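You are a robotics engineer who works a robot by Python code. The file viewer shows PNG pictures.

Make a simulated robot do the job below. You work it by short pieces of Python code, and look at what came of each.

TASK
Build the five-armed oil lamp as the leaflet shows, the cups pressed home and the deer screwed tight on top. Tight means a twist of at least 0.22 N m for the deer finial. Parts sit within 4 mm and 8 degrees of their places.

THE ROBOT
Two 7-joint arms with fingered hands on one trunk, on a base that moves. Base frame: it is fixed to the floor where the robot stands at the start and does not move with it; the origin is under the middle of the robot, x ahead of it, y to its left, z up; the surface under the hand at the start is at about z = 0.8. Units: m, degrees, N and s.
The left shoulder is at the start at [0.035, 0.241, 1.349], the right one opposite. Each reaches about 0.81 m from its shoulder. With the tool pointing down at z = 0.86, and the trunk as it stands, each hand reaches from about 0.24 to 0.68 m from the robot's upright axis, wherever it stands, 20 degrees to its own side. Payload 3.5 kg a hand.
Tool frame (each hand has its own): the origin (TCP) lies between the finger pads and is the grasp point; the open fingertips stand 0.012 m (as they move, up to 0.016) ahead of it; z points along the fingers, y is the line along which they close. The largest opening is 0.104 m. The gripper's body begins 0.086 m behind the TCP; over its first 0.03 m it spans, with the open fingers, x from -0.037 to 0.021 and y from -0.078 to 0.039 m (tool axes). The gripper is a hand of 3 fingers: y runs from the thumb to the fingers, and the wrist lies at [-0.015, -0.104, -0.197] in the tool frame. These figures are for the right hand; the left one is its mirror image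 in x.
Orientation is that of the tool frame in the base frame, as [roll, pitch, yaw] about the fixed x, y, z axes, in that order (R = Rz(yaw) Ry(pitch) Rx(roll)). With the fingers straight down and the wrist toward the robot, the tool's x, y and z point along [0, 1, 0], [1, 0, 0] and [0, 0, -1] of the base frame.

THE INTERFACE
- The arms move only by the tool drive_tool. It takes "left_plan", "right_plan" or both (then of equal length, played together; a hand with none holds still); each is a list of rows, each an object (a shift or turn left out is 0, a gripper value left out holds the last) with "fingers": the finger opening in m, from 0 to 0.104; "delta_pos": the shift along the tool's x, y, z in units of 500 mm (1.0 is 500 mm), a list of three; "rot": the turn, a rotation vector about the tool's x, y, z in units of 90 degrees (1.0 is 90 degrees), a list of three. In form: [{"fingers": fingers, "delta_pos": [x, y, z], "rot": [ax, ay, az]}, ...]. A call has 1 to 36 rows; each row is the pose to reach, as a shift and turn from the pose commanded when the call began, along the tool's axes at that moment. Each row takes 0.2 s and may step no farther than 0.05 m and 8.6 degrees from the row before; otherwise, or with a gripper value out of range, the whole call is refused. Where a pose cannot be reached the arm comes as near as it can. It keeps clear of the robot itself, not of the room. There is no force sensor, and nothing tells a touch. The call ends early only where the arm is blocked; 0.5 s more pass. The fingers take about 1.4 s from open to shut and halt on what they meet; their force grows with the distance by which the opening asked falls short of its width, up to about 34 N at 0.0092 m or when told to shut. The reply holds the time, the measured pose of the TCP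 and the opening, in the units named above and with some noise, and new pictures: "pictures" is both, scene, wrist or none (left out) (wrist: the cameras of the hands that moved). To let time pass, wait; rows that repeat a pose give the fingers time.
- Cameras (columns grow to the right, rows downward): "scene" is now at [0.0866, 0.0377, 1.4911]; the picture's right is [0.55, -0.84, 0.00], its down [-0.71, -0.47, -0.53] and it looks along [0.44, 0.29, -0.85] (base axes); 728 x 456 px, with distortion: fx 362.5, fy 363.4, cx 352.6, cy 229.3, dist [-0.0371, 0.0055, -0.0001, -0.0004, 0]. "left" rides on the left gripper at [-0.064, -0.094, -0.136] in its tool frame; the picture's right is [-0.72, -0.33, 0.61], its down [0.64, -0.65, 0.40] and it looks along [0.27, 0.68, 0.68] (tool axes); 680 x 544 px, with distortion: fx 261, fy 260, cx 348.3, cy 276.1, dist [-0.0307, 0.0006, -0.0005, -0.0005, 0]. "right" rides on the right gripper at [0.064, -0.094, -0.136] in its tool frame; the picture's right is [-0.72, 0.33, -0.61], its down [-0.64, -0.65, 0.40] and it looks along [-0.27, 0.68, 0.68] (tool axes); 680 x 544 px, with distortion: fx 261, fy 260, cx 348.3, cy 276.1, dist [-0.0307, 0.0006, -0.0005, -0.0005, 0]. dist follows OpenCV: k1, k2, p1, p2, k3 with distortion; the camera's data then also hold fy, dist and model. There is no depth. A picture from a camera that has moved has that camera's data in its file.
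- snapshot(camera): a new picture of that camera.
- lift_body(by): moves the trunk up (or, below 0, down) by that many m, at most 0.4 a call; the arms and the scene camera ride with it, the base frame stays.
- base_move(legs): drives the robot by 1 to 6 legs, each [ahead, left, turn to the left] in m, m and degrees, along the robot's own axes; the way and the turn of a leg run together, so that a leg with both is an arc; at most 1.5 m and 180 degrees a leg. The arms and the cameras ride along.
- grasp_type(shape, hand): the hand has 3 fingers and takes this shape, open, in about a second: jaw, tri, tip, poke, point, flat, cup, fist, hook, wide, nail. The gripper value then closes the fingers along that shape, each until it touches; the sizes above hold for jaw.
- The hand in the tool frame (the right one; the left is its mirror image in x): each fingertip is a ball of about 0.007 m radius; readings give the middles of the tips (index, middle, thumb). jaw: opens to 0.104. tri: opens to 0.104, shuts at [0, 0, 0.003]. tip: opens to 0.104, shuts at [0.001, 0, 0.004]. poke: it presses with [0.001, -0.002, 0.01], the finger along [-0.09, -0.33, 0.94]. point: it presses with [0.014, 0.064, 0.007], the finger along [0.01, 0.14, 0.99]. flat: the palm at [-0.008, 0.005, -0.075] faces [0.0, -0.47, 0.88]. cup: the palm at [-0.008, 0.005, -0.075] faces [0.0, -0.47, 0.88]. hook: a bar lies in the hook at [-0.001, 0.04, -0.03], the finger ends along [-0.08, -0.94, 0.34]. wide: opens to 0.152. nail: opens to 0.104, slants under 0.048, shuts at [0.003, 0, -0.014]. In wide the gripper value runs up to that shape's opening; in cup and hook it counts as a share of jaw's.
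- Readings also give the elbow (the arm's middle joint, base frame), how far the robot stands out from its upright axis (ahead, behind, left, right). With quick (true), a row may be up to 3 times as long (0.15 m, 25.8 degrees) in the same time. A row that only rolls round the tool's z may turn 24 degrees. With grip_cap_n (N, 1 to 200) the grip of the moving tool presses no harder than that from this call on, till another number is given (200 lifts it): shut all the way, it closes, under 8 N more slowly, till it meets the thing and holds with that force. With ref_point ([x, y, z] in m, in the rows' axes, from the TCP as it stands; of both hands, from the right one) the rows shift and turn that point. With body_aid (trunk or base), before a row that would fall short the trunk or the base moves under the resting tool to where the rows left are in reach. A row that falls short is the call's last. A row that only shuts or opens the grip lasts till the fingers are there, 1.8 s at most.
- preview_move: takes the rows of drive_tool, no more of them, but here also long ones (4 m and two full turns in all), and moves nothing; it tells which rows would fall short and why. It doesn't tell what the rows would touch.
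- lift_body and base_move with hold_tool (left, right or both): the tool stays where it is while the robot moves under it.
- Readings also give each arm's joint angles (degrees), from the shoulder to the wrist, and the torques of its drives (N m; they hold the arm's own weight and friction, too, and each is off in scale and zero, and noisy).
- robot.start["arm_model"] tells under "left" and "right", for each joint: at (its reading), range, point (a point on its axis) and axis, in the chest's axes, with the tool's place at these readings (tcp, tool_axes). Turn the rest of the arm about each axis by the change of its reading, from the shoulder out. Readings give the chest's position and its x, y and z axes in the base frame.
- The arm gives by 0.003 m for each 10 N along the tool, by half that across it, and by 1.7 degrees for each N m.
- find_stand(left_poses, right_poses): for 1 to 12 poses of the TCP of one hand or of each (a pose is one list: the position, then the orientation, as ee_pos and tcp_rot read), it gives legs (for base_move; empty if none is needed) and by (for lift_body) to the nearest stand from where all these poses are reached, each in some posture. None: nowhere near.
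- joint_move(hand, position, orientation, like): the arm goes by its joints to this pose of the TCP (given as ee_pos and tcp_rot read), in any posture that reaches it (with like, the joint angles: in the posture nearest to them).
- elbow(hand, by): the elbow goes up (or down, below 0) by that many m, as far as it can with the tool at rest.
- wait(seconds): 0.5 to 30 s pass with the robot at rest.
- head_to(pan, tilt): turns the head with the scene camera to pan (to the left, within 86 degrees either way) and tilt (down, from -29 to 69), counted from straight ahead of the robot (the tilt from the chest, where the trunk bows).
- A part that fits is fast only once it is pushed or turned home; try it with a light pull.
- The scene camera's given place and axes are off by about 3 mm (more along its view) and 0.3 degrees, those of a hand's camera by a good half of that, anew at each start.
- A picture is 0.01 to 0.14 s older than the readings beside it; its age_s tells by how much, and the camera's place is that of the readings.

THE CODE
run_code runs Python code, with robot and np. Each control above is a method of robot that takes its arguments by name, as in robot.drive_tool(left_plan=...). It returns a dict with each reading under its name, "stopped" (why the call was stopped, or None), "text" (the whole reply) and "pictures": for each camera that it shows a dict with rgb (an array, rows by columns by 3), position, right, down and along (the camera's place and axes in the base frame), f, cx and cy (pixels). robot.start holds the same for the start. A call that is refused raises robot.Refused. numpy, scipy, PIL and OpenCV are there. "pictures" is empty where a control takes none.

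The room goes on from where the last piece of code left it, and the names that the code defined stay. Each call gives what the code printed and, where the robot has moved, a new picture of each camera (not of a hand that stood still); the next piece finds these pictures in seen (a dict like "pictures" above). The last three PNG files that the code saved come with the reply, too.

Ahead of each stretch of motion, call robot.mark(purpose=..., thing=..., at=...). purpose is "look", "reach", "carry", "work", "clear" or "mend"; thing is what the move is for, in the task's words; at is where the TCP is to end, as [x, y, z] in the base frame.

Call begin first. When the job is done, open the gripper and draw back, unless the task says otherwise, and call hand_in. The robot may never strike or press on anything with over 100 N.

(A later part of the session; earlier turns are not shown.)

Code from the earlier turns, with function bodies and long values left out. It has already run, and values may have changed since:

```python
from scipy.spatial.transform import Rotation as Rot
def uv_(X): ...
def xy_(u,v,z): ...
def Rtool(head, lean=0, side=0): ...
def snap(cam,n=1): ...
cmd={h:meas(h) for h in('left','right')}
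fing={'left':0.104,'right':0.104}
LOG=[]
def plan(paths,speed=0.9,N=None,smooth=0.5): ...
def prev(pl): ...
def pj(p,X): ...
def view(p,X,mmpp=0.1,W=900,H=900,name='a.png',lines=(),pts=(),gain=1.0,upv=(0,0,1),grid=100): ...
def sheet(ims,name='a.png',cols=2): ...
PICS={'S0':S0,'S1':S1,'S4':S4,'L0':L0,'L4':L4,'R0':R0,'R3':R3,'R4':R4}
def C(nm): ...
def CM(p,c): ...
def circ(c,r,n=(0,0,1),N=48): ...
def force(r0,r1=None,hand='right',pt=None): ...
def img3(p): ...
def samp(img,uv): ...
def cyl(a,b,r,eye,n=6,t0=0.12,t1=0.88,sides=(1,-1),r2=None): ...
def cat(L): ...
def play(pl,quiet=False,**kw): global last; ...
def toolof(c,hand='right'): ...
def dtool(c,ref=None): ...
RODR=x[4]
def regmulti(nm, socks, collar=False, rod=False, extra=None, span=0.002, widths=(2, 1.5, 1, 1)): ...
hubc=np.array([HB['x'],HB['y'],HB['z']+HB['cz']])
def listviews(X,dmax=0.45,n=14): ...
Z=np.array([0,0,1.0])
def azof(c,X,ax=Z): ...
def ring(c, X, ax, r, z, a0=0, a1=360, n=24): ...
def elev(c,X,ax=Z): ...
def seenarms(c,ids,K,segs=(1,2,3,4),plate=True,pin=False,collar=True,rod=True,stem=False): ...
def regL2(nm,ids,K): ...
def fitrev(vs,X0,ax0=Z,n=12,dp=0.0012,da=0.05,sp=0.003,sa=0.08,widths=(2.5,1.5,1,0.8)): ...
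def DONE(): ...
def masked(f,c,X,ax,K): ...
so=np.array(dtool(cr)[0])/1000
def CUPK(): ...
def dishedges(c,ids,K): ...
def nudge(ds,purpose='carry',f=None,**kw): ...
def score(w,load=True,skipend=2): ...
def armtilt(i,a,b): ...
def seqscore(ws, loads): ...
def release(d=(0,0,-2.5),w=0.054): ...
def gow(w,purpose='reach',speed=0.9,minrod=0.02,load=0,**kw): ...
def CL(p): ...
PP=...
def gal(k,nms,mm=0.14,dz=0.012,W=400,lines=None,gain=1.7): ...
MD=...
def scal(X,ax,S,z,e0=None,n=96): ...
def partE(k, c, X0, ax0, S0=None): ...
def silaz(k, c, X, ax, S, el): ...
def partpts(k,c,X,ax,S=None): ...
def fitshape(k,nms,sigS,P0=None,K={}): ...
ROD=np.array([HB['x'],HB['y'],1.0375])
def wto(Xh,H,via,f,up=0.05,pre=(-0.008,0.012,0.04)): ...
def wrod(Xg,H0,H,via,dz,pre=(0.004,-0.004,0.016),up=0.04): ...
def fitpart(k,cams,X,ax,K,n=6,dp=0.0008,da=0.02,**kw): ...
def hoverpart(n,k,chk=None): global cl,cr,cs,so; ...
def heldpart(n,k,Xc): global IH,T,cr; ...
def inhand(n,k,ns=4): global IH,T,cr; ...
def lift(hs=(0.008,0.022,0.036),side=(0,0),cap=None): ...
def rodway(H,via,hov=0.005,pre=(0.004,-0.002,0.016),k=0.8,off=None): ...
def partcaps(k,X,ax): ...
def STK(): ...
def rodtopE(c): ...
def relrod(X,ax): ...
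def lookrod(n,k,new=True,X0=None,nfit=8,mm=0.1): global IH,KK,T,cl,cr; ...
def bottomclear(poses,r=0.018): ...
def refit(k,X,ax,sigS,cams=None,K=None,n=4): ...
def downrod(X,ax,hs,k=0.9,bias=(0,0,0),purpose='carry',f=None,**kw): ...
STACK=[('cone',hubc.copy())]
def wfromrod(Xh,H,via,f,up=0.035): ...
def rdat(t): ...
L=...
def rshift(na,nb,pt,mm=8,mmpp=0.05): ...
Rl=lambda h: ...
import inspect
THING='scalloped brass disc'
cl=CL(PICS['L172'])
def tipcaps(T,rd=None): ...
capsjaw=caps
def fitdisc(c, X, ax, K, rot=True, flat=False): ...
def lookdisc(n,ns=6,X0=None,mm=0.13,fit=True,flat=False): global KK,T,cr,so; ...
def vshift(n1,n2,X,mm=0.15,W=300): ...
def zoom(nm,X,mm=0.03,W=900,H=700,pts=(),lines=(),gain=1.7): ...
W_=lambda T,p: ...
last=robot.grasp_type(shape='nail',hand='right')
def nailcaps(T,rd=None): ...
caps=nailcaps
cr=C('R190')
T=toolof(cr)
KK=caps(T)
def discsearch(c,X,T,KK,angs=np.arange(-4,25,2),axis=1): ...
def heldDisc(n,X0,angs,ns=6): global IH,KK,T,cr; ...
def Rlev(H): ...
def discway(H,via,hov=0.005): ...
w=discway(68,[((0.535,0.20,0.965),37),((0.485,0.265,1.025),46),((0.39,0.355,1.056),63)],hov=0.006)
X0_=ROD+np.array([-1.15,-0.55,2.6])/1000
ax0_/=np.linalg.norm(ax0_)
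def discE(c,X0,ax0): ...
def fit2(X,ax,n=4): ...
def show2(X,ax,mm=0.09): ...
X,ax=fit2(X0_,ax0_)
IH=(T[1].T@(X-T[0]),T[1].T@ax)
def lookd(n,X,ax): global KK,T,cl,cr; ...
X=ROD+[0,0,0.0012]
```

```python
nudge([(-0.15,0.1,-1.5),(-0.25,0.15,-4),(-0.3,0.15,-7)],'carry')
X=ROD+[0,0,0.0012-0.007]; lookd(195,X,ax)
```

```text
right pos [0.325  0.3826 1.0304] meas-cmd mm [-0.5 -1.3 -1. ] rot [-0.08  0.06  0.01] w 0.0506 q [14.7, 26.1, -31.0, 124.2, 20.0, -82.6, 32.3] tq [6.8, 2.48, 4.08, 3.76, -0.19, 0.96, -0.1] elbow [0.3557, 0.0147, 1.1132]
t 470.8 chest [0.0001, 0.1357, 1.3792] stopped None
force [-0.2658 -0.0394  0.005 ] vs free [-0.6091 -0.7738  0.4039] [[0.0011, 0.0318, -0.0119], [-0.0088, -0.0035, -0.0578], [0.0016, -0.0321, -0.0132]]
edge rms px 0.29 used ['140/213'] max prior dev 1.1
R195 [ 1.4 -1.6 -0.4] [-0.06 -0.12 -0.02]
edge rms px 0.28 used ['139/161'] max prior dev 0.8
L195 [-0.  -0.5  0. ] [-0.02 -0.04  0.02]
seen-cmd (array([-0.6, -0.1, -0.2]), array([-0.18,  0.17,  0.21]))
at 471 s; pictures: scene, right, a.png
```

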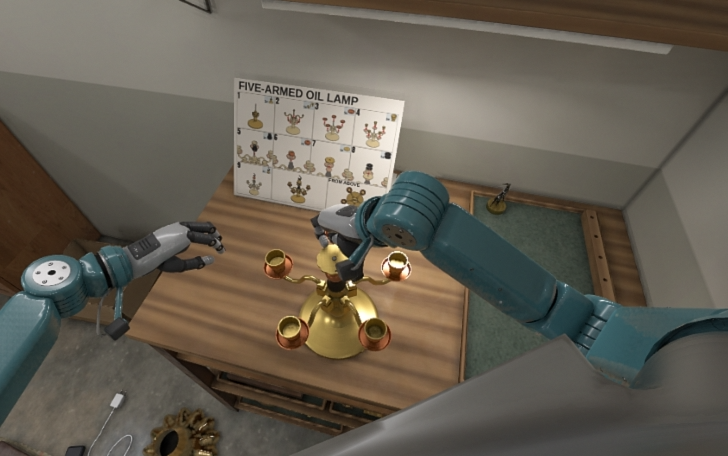

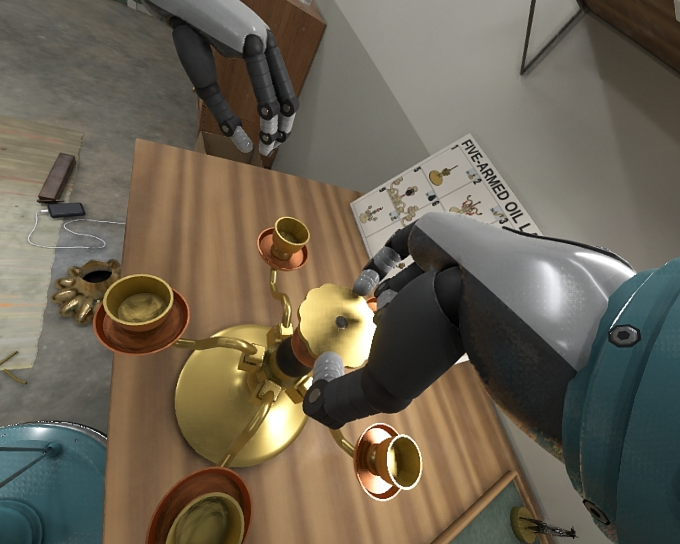

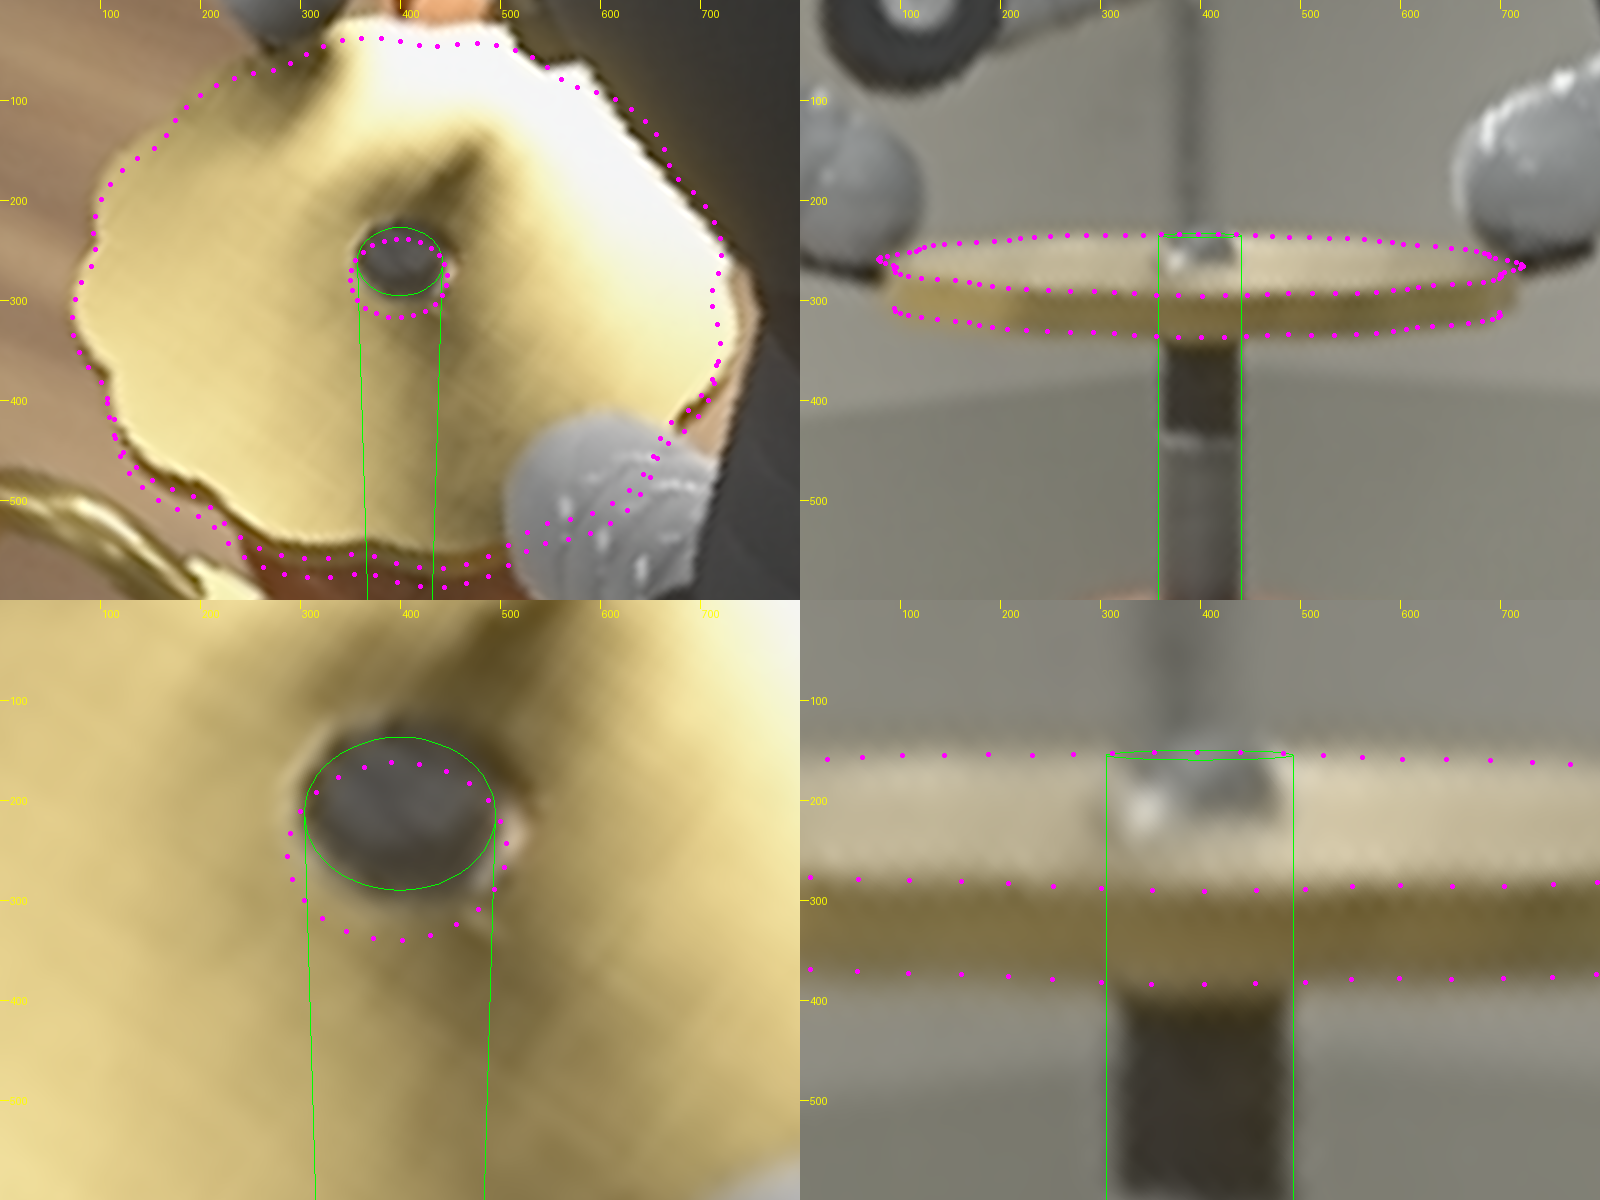

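```python
nudge([(-0.1,0,-3),(-0.2,0,-9),(-0.3,0,-16),(-0.3,0,-22.5),(-0.3,0,-26.5),(-0.3,0,-28.3)],'carry')
PICS['L196']=snap('left',8); PICS['R196']=snap('right',4); cl=CL(PICS['L196']); cr=C('R196')
sheet([view(c,ROD+[0,0,-0.024],0.13,800,700,None,gain=1.3)['im'] for c in (cr,cl)],'a.png',2)
```

```text
right pos [0.3245 0.3818 1.0025] meas-cmd mm [-0.7 -2.1 -0.6] rot [-0.04  0.15  0.01] w 0.0506 q [12.2, 26.0, -32.0, 120.7, 18.0, -77.0, 31.6] tq [5.91, 2.29, 3.64, 3.5, -0.08, 0.82, -0.12] elbow [0.3474, 0.0069, 1.1112]
t 472.2 chest [0.0, 0.1357, 1.3792] stopped None
force [0.453  0.1165 1.2449] vs free [-0.1652 -0.6491  1.661 ] [[0.0011, 0.0318, -0.0119], [-0.0088, -0.0035, -0.0578], [0.0016, -0.0321, -0.0132]]
at 472 s; pictures: scene, right, a.png
```

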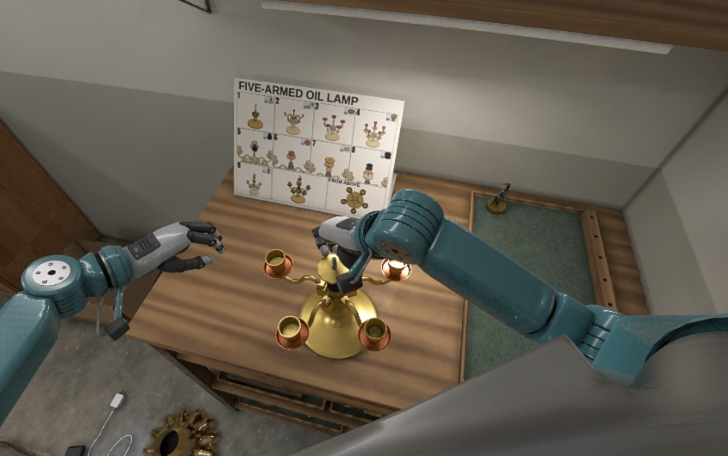

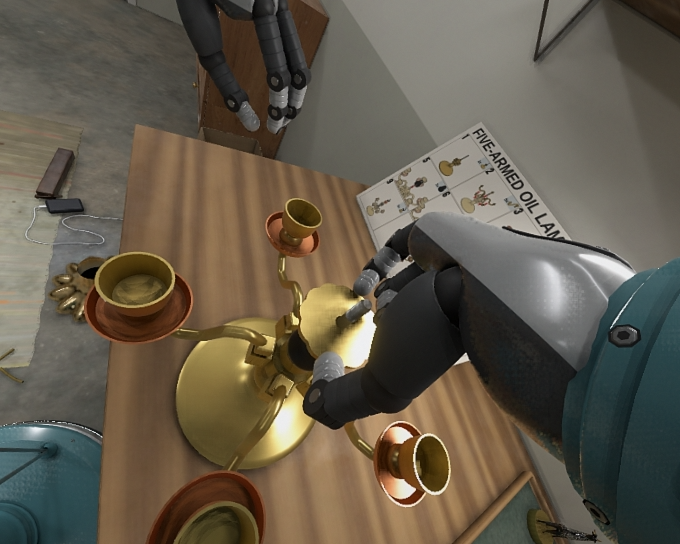

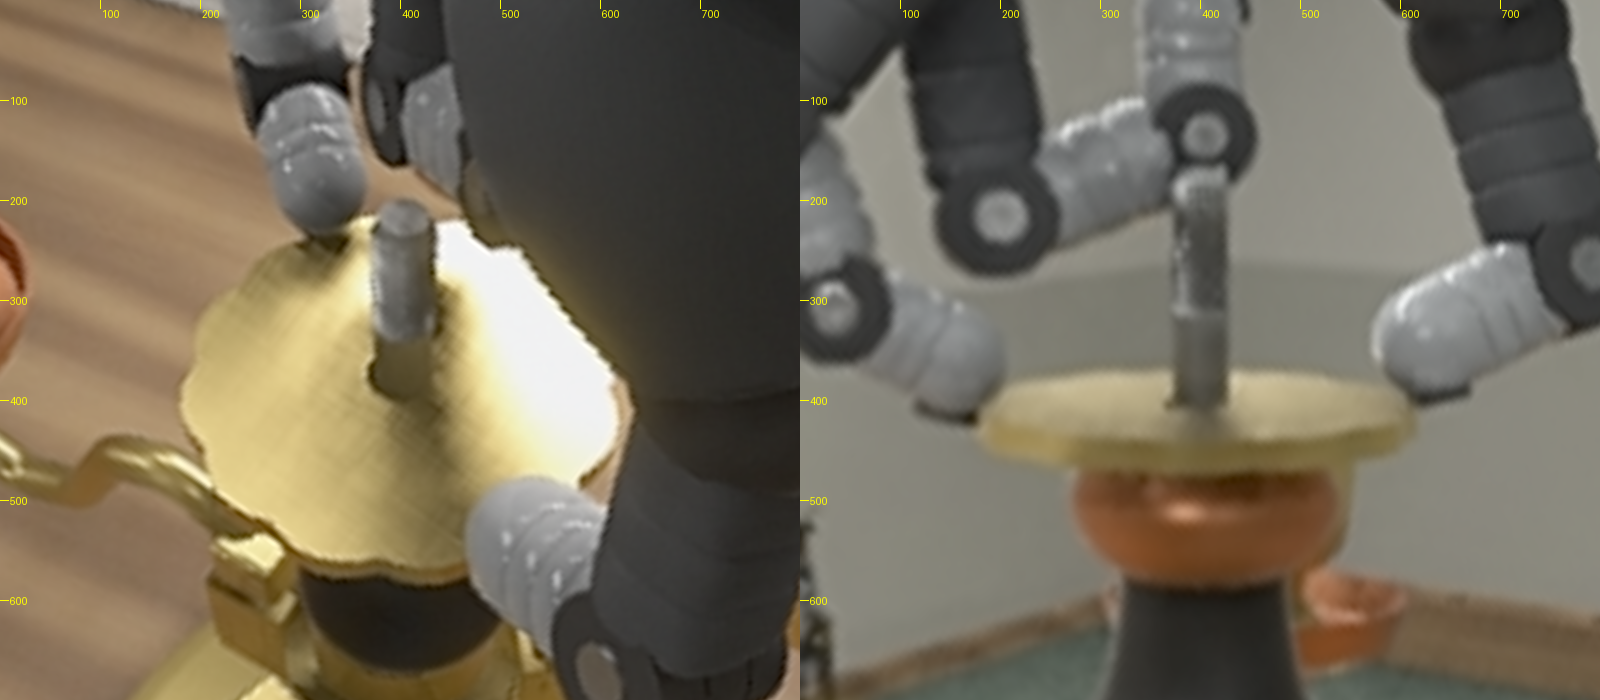

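```python
release((0,0,-0.3),0.058); print(last['right_fingertips'])
PICS['L197']=snap('left',6); PICS['R197']=snap('right',4); cl=CL(PICS['L197']); cr=C('R197')
sheet([view(c,ROD+[0,0,-0.024],0.15,800,600,None,gain=1.3)['im'] for c in (cr,cl)],'a.png',2)
X0,R0=cmd['right']; Xh=PP['spool']+[0,0,0.052]
wsp=[(X0+[0,0,0.03],R0,0.058),(X0+[0.002,-0.001,0.056],R0,0.058),(np.array([0.40,0.33,1.066]),Rtool(55),0.058),(np.array([0.49,0.16,1.0]),Rtool(30),0.058),(Xh+[0.0,0.035,0.045],Rtool(9),0.058),(Xh,Rtool(5),0.058)]
print(seqscore([wsp],[False])); pl=plan({'right':wsp},speed=0.85); prev(pl)
for p in pl['right'][:8]: print(p[0].round(3))
print(uv_(PP['spool']))
sheet(gal('spool',[s.split(':')[0] for s in listviews(PP['spool'])][:4],mm=0.3,dz=0.01,W=480),'b.png',4)
```

```text
width 0.0589
[[-0.0002, 0.0351, -0.0065], [-0.0088, -0.0035, -0.0578], [-0.0002, -0.0364, -0.0068]]
[{'n': 18, 'marg': 7.0, 'err': 0.0, 'q2': 45, 'v': -0.315, 'rod': -0.002, 'cups': 0.054, 'end': [-56.0, 30.0, 29.0, 100.0, 15.0, -29.0, 52.0]}]
18 rows; every row is in reach
right fingertips at the last pose, as now bent (base frame): [[0.565, -0.116, 0.866], [0.527, -0.128, 0.918], [0.494, -0.122, 0.867]]
[0.326 0.384 1.013]
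[0.33  0.381 1.039]
[0.356 0.362 1.061]
[0.388 0.336 1.063]
[0.413 0.304 1.056]
[0.432 0.27  1.043]
[0.45  0.236 1.029]
[0.468 0.201 1.016]
[ 0.463  -0.2843  0.8094]
at 474 s; pictures: scene, right, a.png, b.png
```

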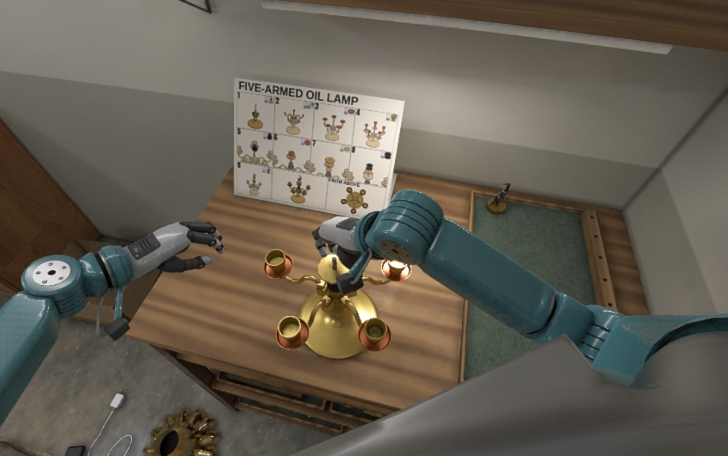

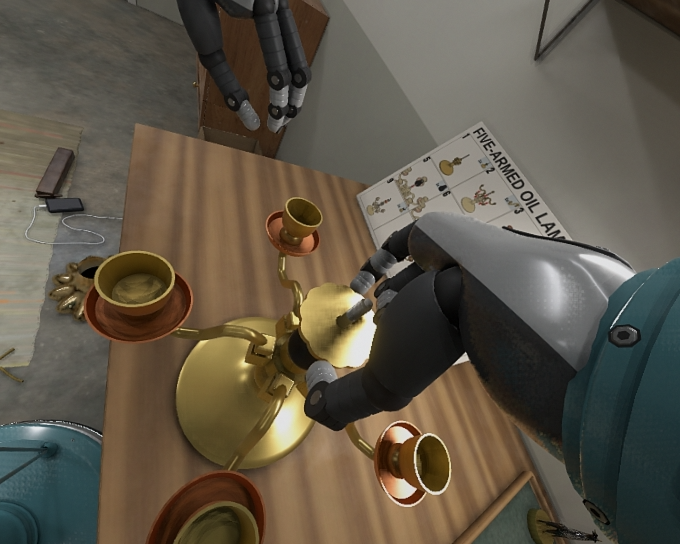

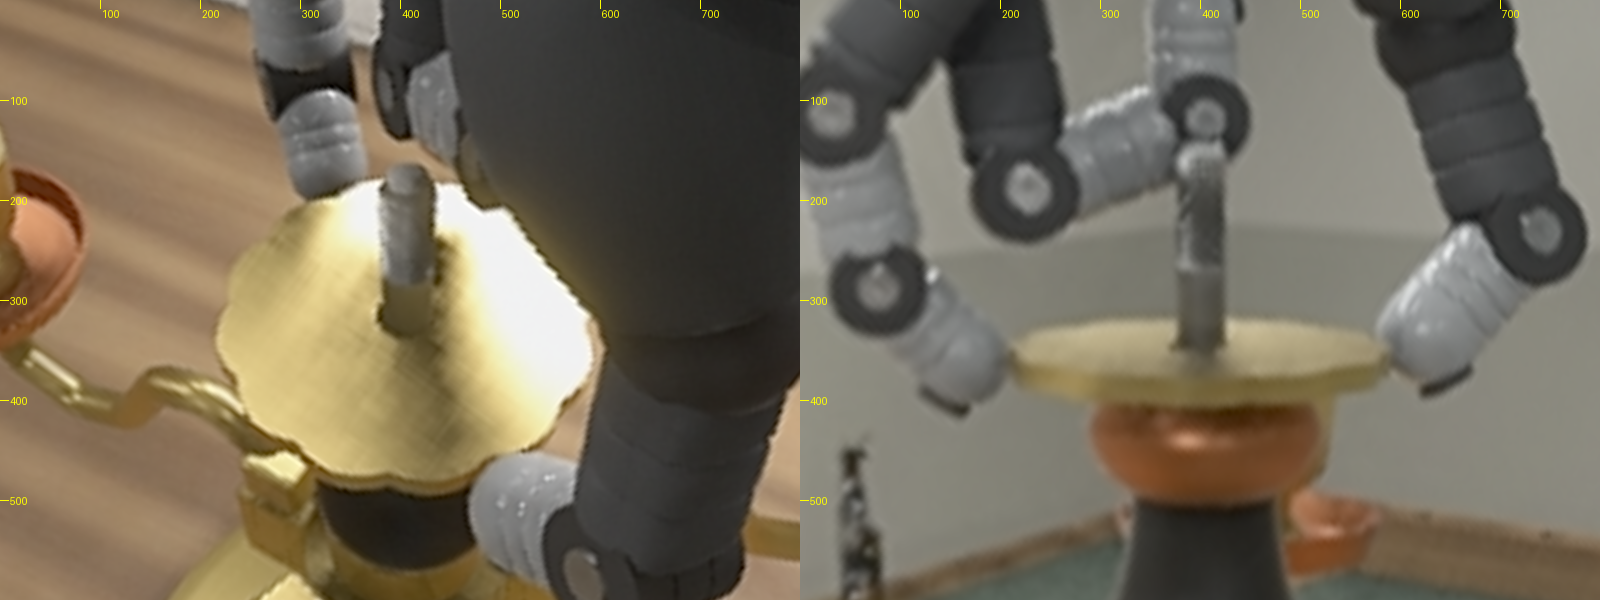

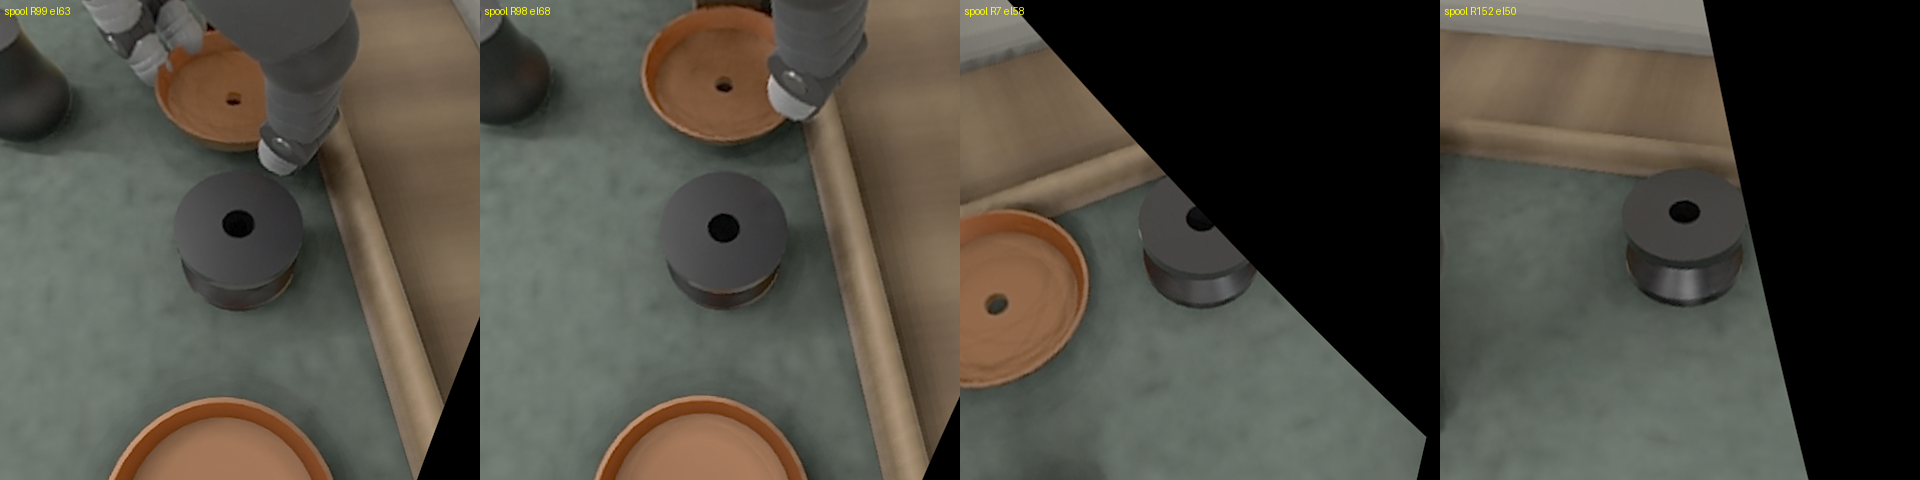

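```python
for cm,r in LOG:
    if r['time'] in (245.6,248.1,266.3,268.5): print(r['time'],uv_(np.array(r['right_elbow'])),r['right_joint angles'],r['right_tcp_rot'],r['chest position'])
def mk(H,hv=(55,30)):
    return [(X0+[0,0,0.03],R0,0.068),(X0+[0.004,-0.002,0.052],R0,0.068),(np.array([0.40,0.33,1.06]),Rtool(hv[0]),0.068),(np.array([0.49,0.16,1.0]),Rtool(hv[1]),0.068),(Xh+[0.0,0.035,0.045],Rtool(H+3),0.068),(Xh,Rtool(H),0.068)]
for H in (-10,-5,0,5,12,19):
    for hv in ((55,30),(50,18)):
        w=mk(H,hv); print(H,hv,seqscore([w,[(PP['spool']+[0,0,0.015],Rtool(H),0.05)]*2],[False,False])[0] if False else seqscore([w],[False]))
```

```text
245.6 [ 0.1978 -0.3201  1.2014] [128.5, 138.8, -146.7, 83.6, 94.2, -27.6, -60.0] [-180.0, 8.0, 144.1] [0.002, 0.1388, 1.3502]
248.1 [ 0.1932 -0.2947  1.1659] [137.3, 143.9, -146.7, 77.0, 91.8, -31.8, -67.3] [179.9, 8.1, 144.2] [0.0027, 0.1393, 1.3501]
266.3 [ 0.0834 -0.239   1.1414] [-47.1, 12.9, 28.8, 117.5, -7.3, -77.8, 96.8] [-179.8, 0.0, 37.9] [0.0029, 0.1391, 1.3502]
268.5 [ 0.0931 -0.2293  1.1264] [-43.9, 12.4, 26.8, 110.8, -9.9, -73.5, 97.7] [-179.8, -0.2, 38.1] [0.0029, 0.1391, 1.3502]
-10 (55, 30) [{'n': 17, 'marg': 8.3, 'err': 0.0, 'q2': 46, 'v': -0.301, 'rod': -0.002, 'cups': 0.053, 'end': [-50.0, 25.0, 30.0, 103.0, 6.0, -42.0, 65.0]}]
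-10 (50, 18) [{'n': 18, 'marg': 8.2, 'err': 0.0, 'q2': 41, 'v': -0.303, 'rod': -0.002, 'cups': 0.052, 'end': [-52.0, 27.0, 28.0, 103.0, 5.0, -42.0, 70.0]}]
-5 (55, 30) [{'n': 17, 'marg': 8.3, 'err': 0.0, 'q2': 46, 'v': -0.305, 'rod': -0.002, 'cups': 0.053, 'end': [-52.0, 26.0, 30.0, 102.0, 8.0, -38.0, 61.0]}]
-5 (50, 18) [{'n': 18, 'marg': 8.2, 'err': 0.0, 'q2': 41, 'v': -0.309, 'rod': -0.002, 'cups': 0.052, 'end': [-54.0, 29.0, 28.0, 102.0, 7.0, -37.0, 66.0]}]
0 (55, 30) [{'n': 17, 'marg': 8.3, 'err': 0.0, 'q2': 46, 'v': -0.31, 'rod': -0.002, 'cups': 0.053, 'end': [-54.0, 28.0, 29.0, 101.0, 11.0, -34.0, 57.0]}]
0 (50, 18) [{'n': 18, 'marg': 7.9, 'err': 0.0, 'q2': 41, 'v': -0.315, 'rod': -0.002, 'cups': 0.052, 'end': [-56.0, 30.0, 27.0, 101.0, 9.0, -33.0, 63.0]}]
5 (55, 30) [{'n': 17, 'marg': 7.3, 'err': 0.0, 'q2': 46, 'v': -0.315, 'rod': -0.002, 'cups': 0.053, 'end': [-56.0, 30.0, 29.0, 100.0, 14.0, -29.0, 53.0]}]
5 (50, 18) [{'n': 18, 'marg': 5.9, 'err': 0.0, 'q2': 42, 'v': -0.321, 'rod': -0.002, 'cups': 0.052, 'end': [-57.0, 32.0, 27.0, 100.0, 11.0, -28.0, 59.0]}]
12 (55, 30) [{'n': 17, 'marg': 4.5, 'err': 0.0, 'q2': 46, 'v': -0.324, 'rod': -0.002, 'cups': 0.053, 'end': [-58.0, 33.0, 27.0, 98.0, 19.0, -23.0, 48.0]}]
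12 (50, 18) [{'n': 18, 'marg': 3.0, 'err': 0.0, 'q2': 42, 'v': -0.329, 'rod': -0.002, 'cups': 0.052, 'end': [-60.0, 35.0, 26.0, 98.0, 15.0, -22.0, 54.0]}]
19 (55, 30) [{'n': 17, 'marg': 1.4, 'err': 0.0, 'q2': 46, 'v': -0.333, 'rod': -0.002, 'cups': 0.053, 'end': [-61.0, 38.0, 26.0, 96.0, 24.0, -16.0, 43.0]}]
19 (50, 18) [{'n': 18, 'marg': 0.1, 'err': 0.0, 'q2': 42, 'v': -0.336, 'rod': -0.002, 'cups': 0.052, 'end': [-62.0, 39.0, 24.0, 96.0, 19.0, -15.0, 50.0]}]
at 474 s; pictures: none, as the robot has not moved
```

```python
STACK.append('disc') if False else None
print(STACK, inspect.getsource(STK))
w=mk(0); fing['right']=0.068
pl=plan({'right':w},speed=0.85); pl['right']=[(X0+[0,0,0.001],R0,0.068),(X0+[0,0,0.004],R0,0.068)]+pl['right']
r=prev(pl); assert 'every row' in r['text']
robot.mark(purpose='clear',thing=THING,at=(X0+[0,0,0.05]).tolist())
THING='black spool'; robot.mark(purpose='reach',thing=THING,at=Xh.tolist())
play(pl,grip_cap_n=20)
last=robot.grasp_type(shape='jaw',hand='right'); fing['right']=0.104; caps=capsjaw; print(last['right_fingertips'],uv_(np.array(last['right_elbow'])))
Xc=hoverpart(198,'spool')
```

```text
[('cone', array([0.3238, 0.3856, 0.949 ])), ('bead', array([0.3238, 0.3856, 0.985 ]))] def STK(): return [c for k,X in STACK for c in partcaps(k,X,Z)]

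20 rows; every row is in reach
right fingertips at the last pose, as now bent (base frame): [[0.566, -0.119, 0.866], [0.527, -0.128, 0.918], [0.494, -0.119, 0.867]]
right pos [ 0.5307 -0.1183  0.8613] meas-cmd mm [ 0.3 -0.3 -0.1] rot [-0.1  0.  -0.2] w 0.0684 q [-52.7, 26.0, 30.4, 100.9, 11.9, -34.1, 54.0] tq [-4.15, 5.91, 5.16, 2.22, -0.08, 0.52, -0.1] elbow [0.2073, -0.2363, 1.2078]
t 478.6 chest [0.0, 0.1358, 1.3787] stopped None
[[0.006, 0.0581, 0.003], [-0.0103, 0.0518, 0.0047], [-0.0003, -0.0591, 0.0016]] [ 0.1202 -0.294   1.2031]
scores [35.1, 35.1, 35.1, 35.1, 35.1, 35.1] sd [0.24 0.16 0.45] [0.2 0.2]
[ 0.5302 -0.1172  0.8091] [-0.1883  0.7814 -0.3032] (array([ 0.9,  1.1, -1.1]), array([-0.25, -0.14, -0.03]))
at 480 s; pictures: scene, right, a.png
```

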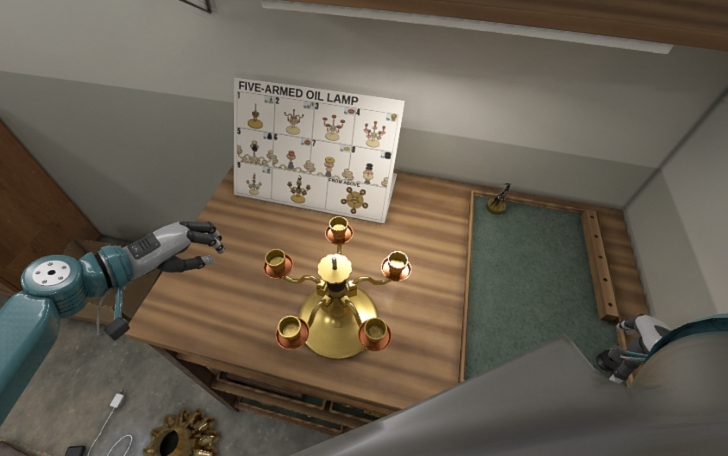

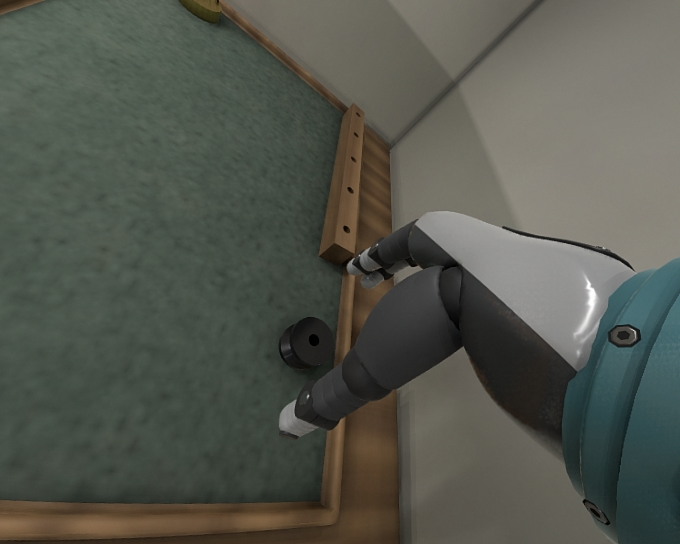

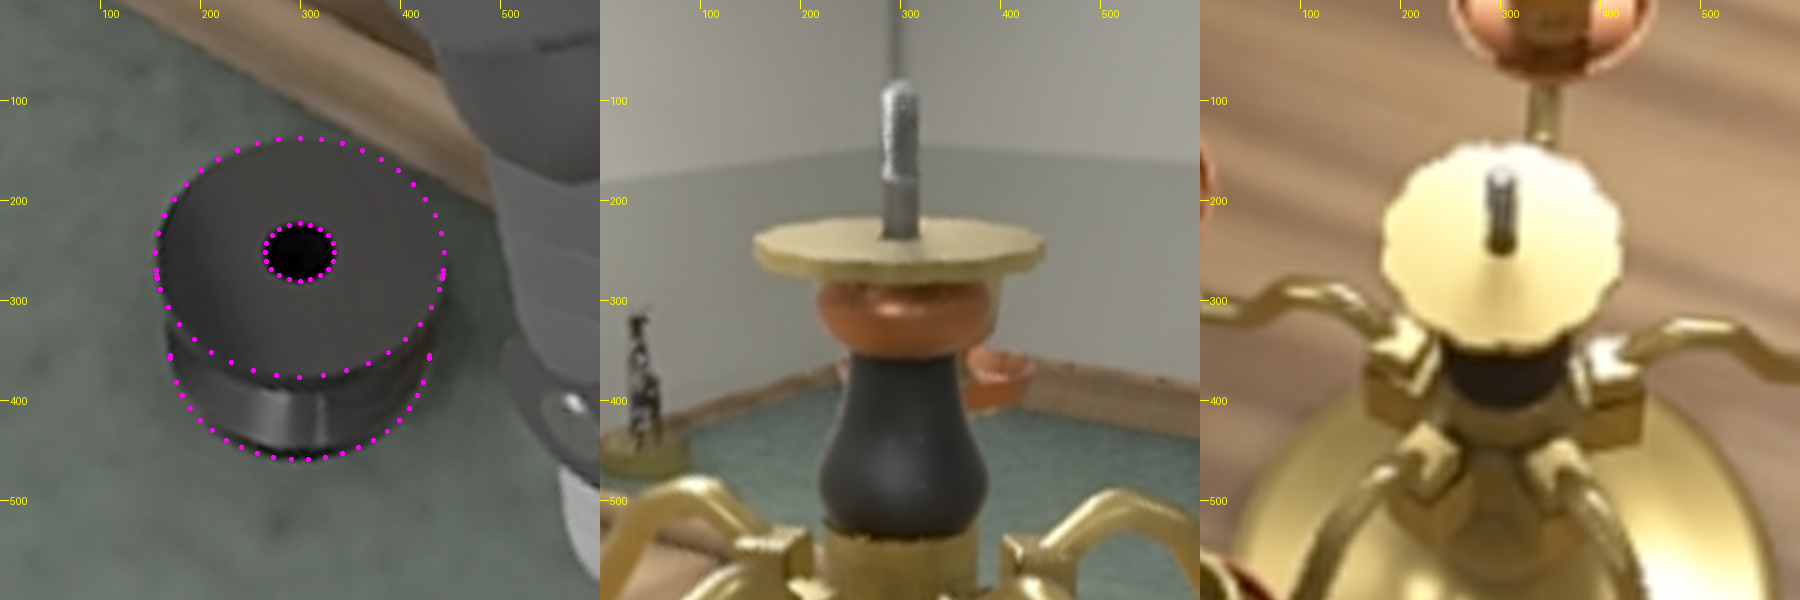

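```python
STACK.append(('disc',np.array([0.3238,0.3856,1.003]))); PP['spool']=Xc.copy()
R=Rtool(0); Xg=Xc+R[:,0]*0.002+[0,0,0.0158]
L=[(np.array([np.r_[xy_(np.array([u,v]))[:2],z] for u in (0.40,0.56)]),col) for v,z,col in ((-0.316,0.8098,(255,0,0)),(-0.316,0.82,(0,255,0)))]
balls=[circ(np.r_[(Xg+R@np.array(p))[:2],0.8098],0.0075,Z) for p in ([0.006,0.029,0],[-0.011,0.029,0],[0,-0.03,0])]
sheet([view(cr,Xc+[0.01,-0.01,0],0.14,900,800,None,gain=1.7,lines=L+balls)['im'],view(C('R99'),Xc+[0.01,-0.01,0],0.14,900,800,None,gain=1.7,lines=L+balls)['im']],'a.png',2)
```

```text
Traceback (most recent call last):
  File "code351", line 3, in <module>
    L=[(np.array([np.r_[xy_(np.array([u,v]))[:2],z] for u in (0.40,0.56)]),col) for v,z,col in ((-0.316,0.8098,(255,0,0)),(-0.316,0.82,(0,255,0)))]
                        ~~~^^^^^^^^^^^^^^^^^
TypeError: xy_() missing 2 required positional arguments: 'v' and 'z'
at 480 s; pictures: none, as the robot has not moved
```

```python
L=[(np.array([xy_(u,v,z) for u in (0.40,0.56)]),col) for v,z,col in ((-0.316,0.8098,(255,0,0)),(-0.316,0.82,(0,255,0)))]
balls=[circ(np.r_[(Xg+R@np.array(p))[:2],0.8098],0.0075,Z) for p in ([0.006,0.029,0],[-0.011,0.029,0],[0,-0.03,0])]
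sheet([view(cr,Xc+[0.01,-0.01,0],0.14,900,800,None,gain=1.7,lines=L+balls)['im'],view(C('R99'),Xc+[0.01,-0.01,0],0.14,900,800,None,gain=1.7,lines=L+balls)['im']],'a.png',2)
print(STACK)
```

```text
[('cone', array([0.3238, 0.3856, 0.949 ])), ('bead', array([0.3238, 0.3856, 0.985 ])), ('disc', array([0.3238, 0.3856, 1.003 ]))]
at 480 s; pictures: a.png
```

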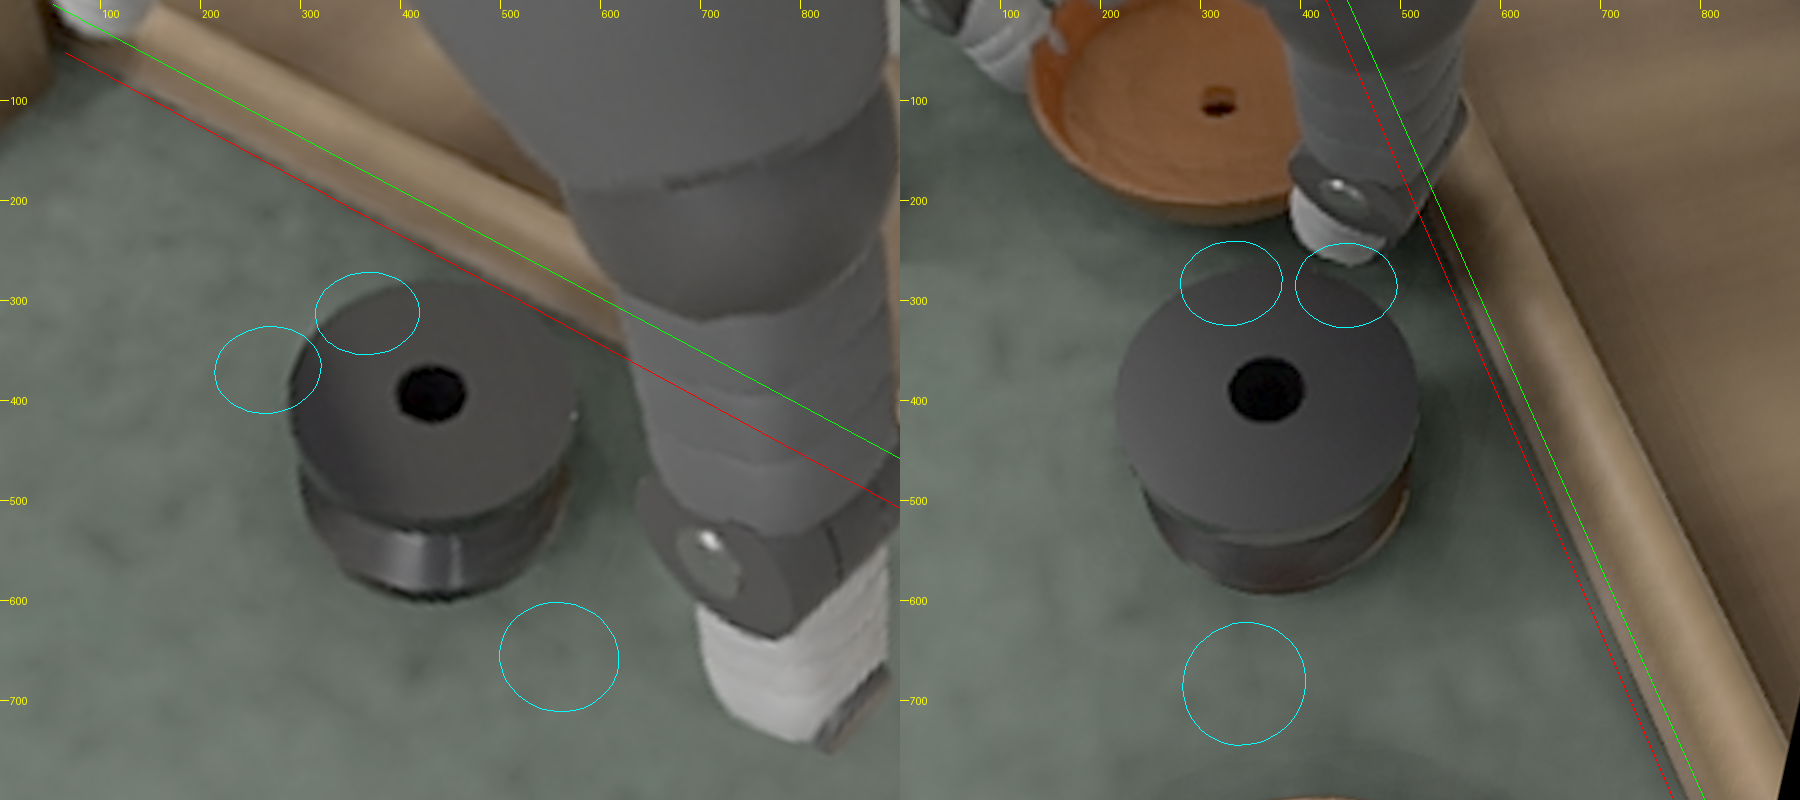

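```python
X0,R=cmd['right']; Xg=Xc+R[:,0]*0.002+[0,0,0.0156]-so; d=Xg-X0
robot.mark(purpose='reach',thing=THING,at=Xg.tolist()); r0=last
rows=[(X0+d*[0.3,0.3,0.04],R,0.082),(X0+d*[0.7,0.7,0.14],R,0.062),(X0+d*[1,1,0.32],R,0.047),(X0+d*[1,1,0.55],R,0.046),(X0+d*[1,1,0.8],R,0.046),(X0+d*[1,1,0.96],R,0.046),(Xg,R,0.046),(Xg,R,0.008)]
play({'right':rows},grip_cap_n=18); print(last['right_fingertips'],force(r0)[0])
heldpart(199,'spool',Xc)
```

```text
right pos [ 0.5287 -0.1162  0.8255] meas-cmd mm [-0.6  0.1 -0.3] rot [-0.1  0.  -0.2] w 0.0251 q [-47.1, 24.4, 27.3, 92.9, 8.9, -29.8, 52.8] tq [-4.32, 6.02, 5.13, 2.57, -0.12, 0.62, -0.07] elbow [0.2116, -0.217, 1.1829]
t 482.7 chest [0.0001, 0.1358, 1.3787] stopped None
[[0.005, 0.0173, 0.0035], [-0.0109, 0.0204, 0.0042], [0.0004, -0.0187, 0.002]] [-0.2468 -0.2795  0.975 ]
(array([-0.3,  1.4, -1.4]), array([-0.25, -0.09,  0.02]))
scores [30.2, 30.0, 30.0, 30.0, 8.7, 6.1, 6.0, 5.0] sd [0.73 0.35 1.03] [0.7 0.5]
[ 0.5313 -0.1186  0.8101] [ 1.1161 -1.3113  0.9602] [-2.5089 -0.47  ]
in hand [-3.6  2.3 14.3] [-0.7 -2.4]
at 483 s; pictures: scene, right, a.png
```

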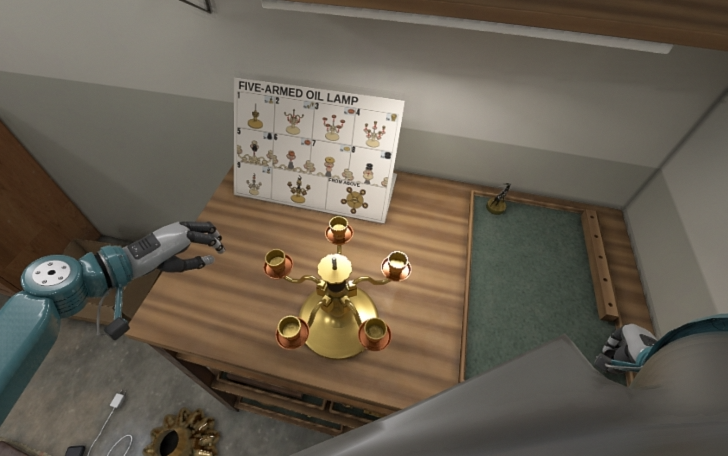

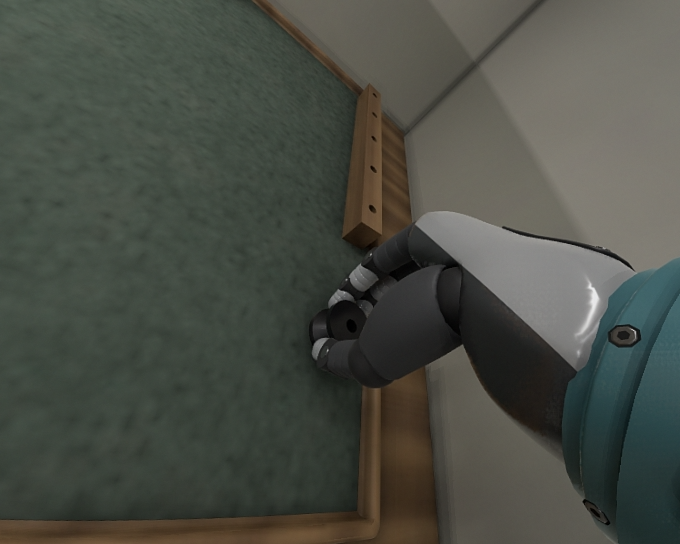

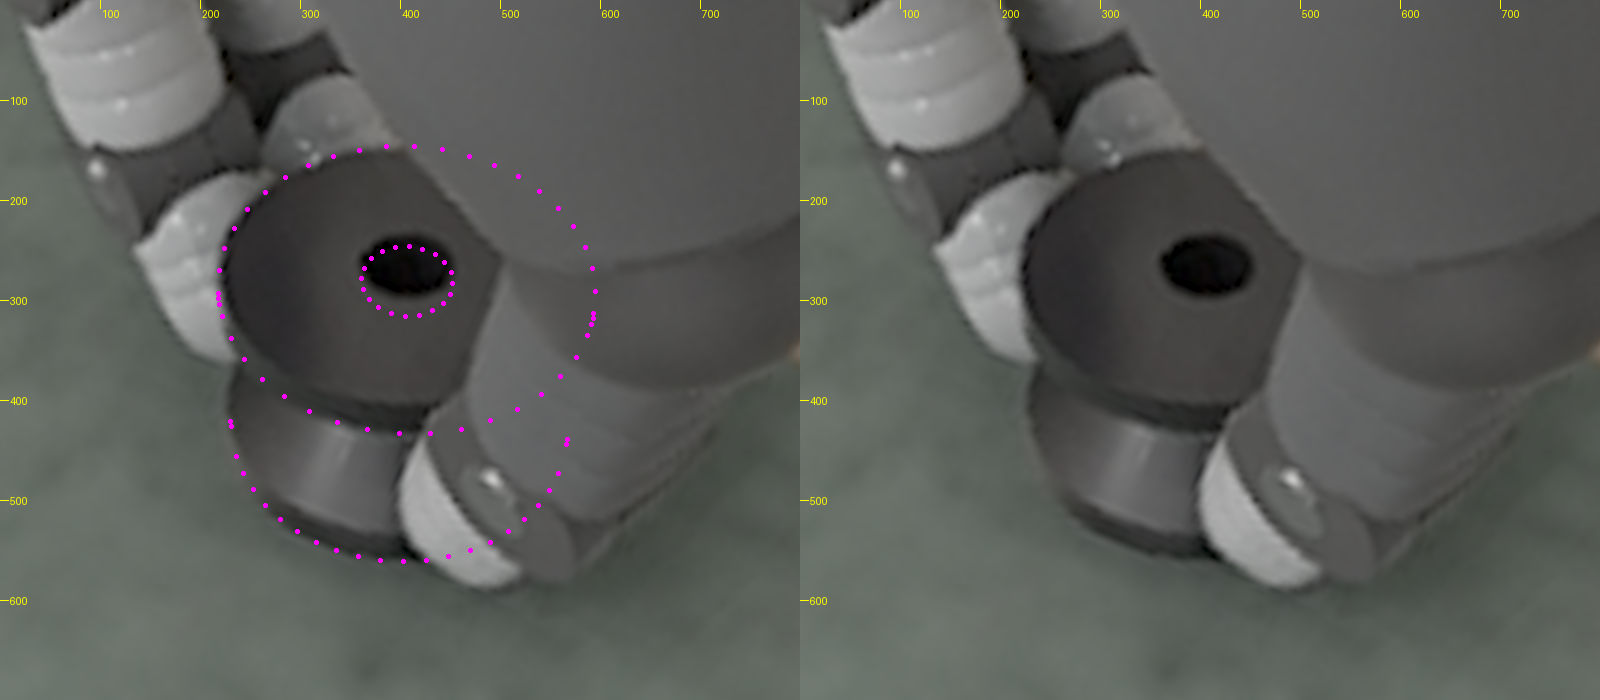

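```python
lift(hs=(0.006,0.016,0.026),side=(0,0.004)); print(last['right_fingertips'])
from scipy.optimize import minimize
def gsearch(cams,Ef,X,axs,KK,maxfev=300):
    ims=[np.sqrt(np.clip(img3(c),0,None))*16 for c in cams]; best=[]
    for ax0 in axs:
        fs=[masked(Ef(c,X,ax0),c,X,ax0,KK) for c in cams]
        def sc(X,ax):
            s=[]
            for c,im,f in zip(cams,ims,fs):
                P_,T_=f(c,X,ax); uv=pj(c,P_); t=pj(c,P_+1e-4*T_)-uv; t/=np.linalg.norm(t,axis=1)[:,None]; n=np.c_[-t[:,1],t[:,0]]
                s.append(np.minimum(np.linalg.norm(samp(im,uv[:,None,:]+0.6*n[:,None,:])-samp(im,uv[:,None,:]-0.6*n[:,None,:]),axis=2),45).ravel())
            return np.concatenate(s).mean()
        def un(p):
            ax=ax0+[p[3]*0.04,p[4]*0.04,0]; ax/=np.linalg.norm(ax); return X+p[:3]/1000-(ax-ax0)*0.011,ax
        r=minimize(lambda p:-sc(*un(p)),np.zeros(5),method='Nelder-Mead',options=dict(initial_simplex=np.r_[np.zeros((1,5)),np.eye(5)*0.9],maxfev=maxfev,xatol=0.02,fatol=0.02))
        best.append((-r.fun,*un(r.x)))
    best.sort(key=lambda b:-b[0]); return best
def spoolE(c,X0,ax0):
    S=MD['spool']; el=elev(c,X0+ax0*0.022,ax0)
    def f(c,X,ax):
        if el>15: return cat([ring(c,X,ax,S[1],S[0],n=24),ring(c,X,ax,S[2],S[0],n=48),ring(c,X,ax,S[2],S[0]-3,-60,60,14),ring(c,X,ax,S[2],0,-70,70,18),ring(c,X,ax,S[2],3,-60,60,14)])
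        return partE('spool',c,X0,ax0)(c,X,ax)
    return f
PICS['R200']=snap('right',8); cr=C('R200'); T=toolof(cr); KK=caps(T)
Xm=T[0]+T[1]@np.array([-0.003,0.001,0.0035]); az=-azof(cr,Xm,Z)
axs=[Rot.from_rotvec(np.cross(Z,az)*np.radians(a)).apply(Z) for a in (4,8,12)]
B=[]
for a0 in axs: B+=gsearch([cr],spoolE,Xm-a0*0.011,[a0],KK)
B.sort(key=lambda b:-b[0])
for b in B: print(round(b[0],1),(T[1].T@(b[1]-T[0])*1000).round(1),np.degrees((T[1].T@b[2])[:2]).round(1))
X,ax=B[0][1:]; IH=(T[1].T@(X-T[0]),T[1].T@ax)
sheet([view(cr,X+[0,0,0.011],0.08,800,700,None,gain=2.0,pts=l)['im'] for l in(list(spoolE(cr,X,ax)(cr,X,ax)[0]),())],'a.png',2)
```

```text
right pos [ 0.5291 -0.1132  0.85  ] meas-cmd mm [-0.2 -0.9 -1.8] rot [-0.1  0.  -0.2] w 0.0247 q [-51.1, 26.0, 28.6, 99.3, 9.6, -33.5, 55.6] tq [-4.83, 6.08, 5.5, 2.86, -0.09, 0.57, -0.04] elbow [0.2113, -0.2292, 1.2014]
t 483.7 chest [0.0002, 0.1358, 1.3785] stopped None
[[0.005, 0.0173, 0.0035], [-0.0109, 0.0204, 0.0042], [0.0002, -0.0185, 0.0015]]
35.3 [-3.5  0.8 13.8] [-3.1  3. ]
33.5 [-3.8 -1.  13.2] [-1.5  6.2]
31.1 [-3.6 -1.4 14.3] [-3.9 12.5]
at 484 s; pictures: scene, right, a.png
```

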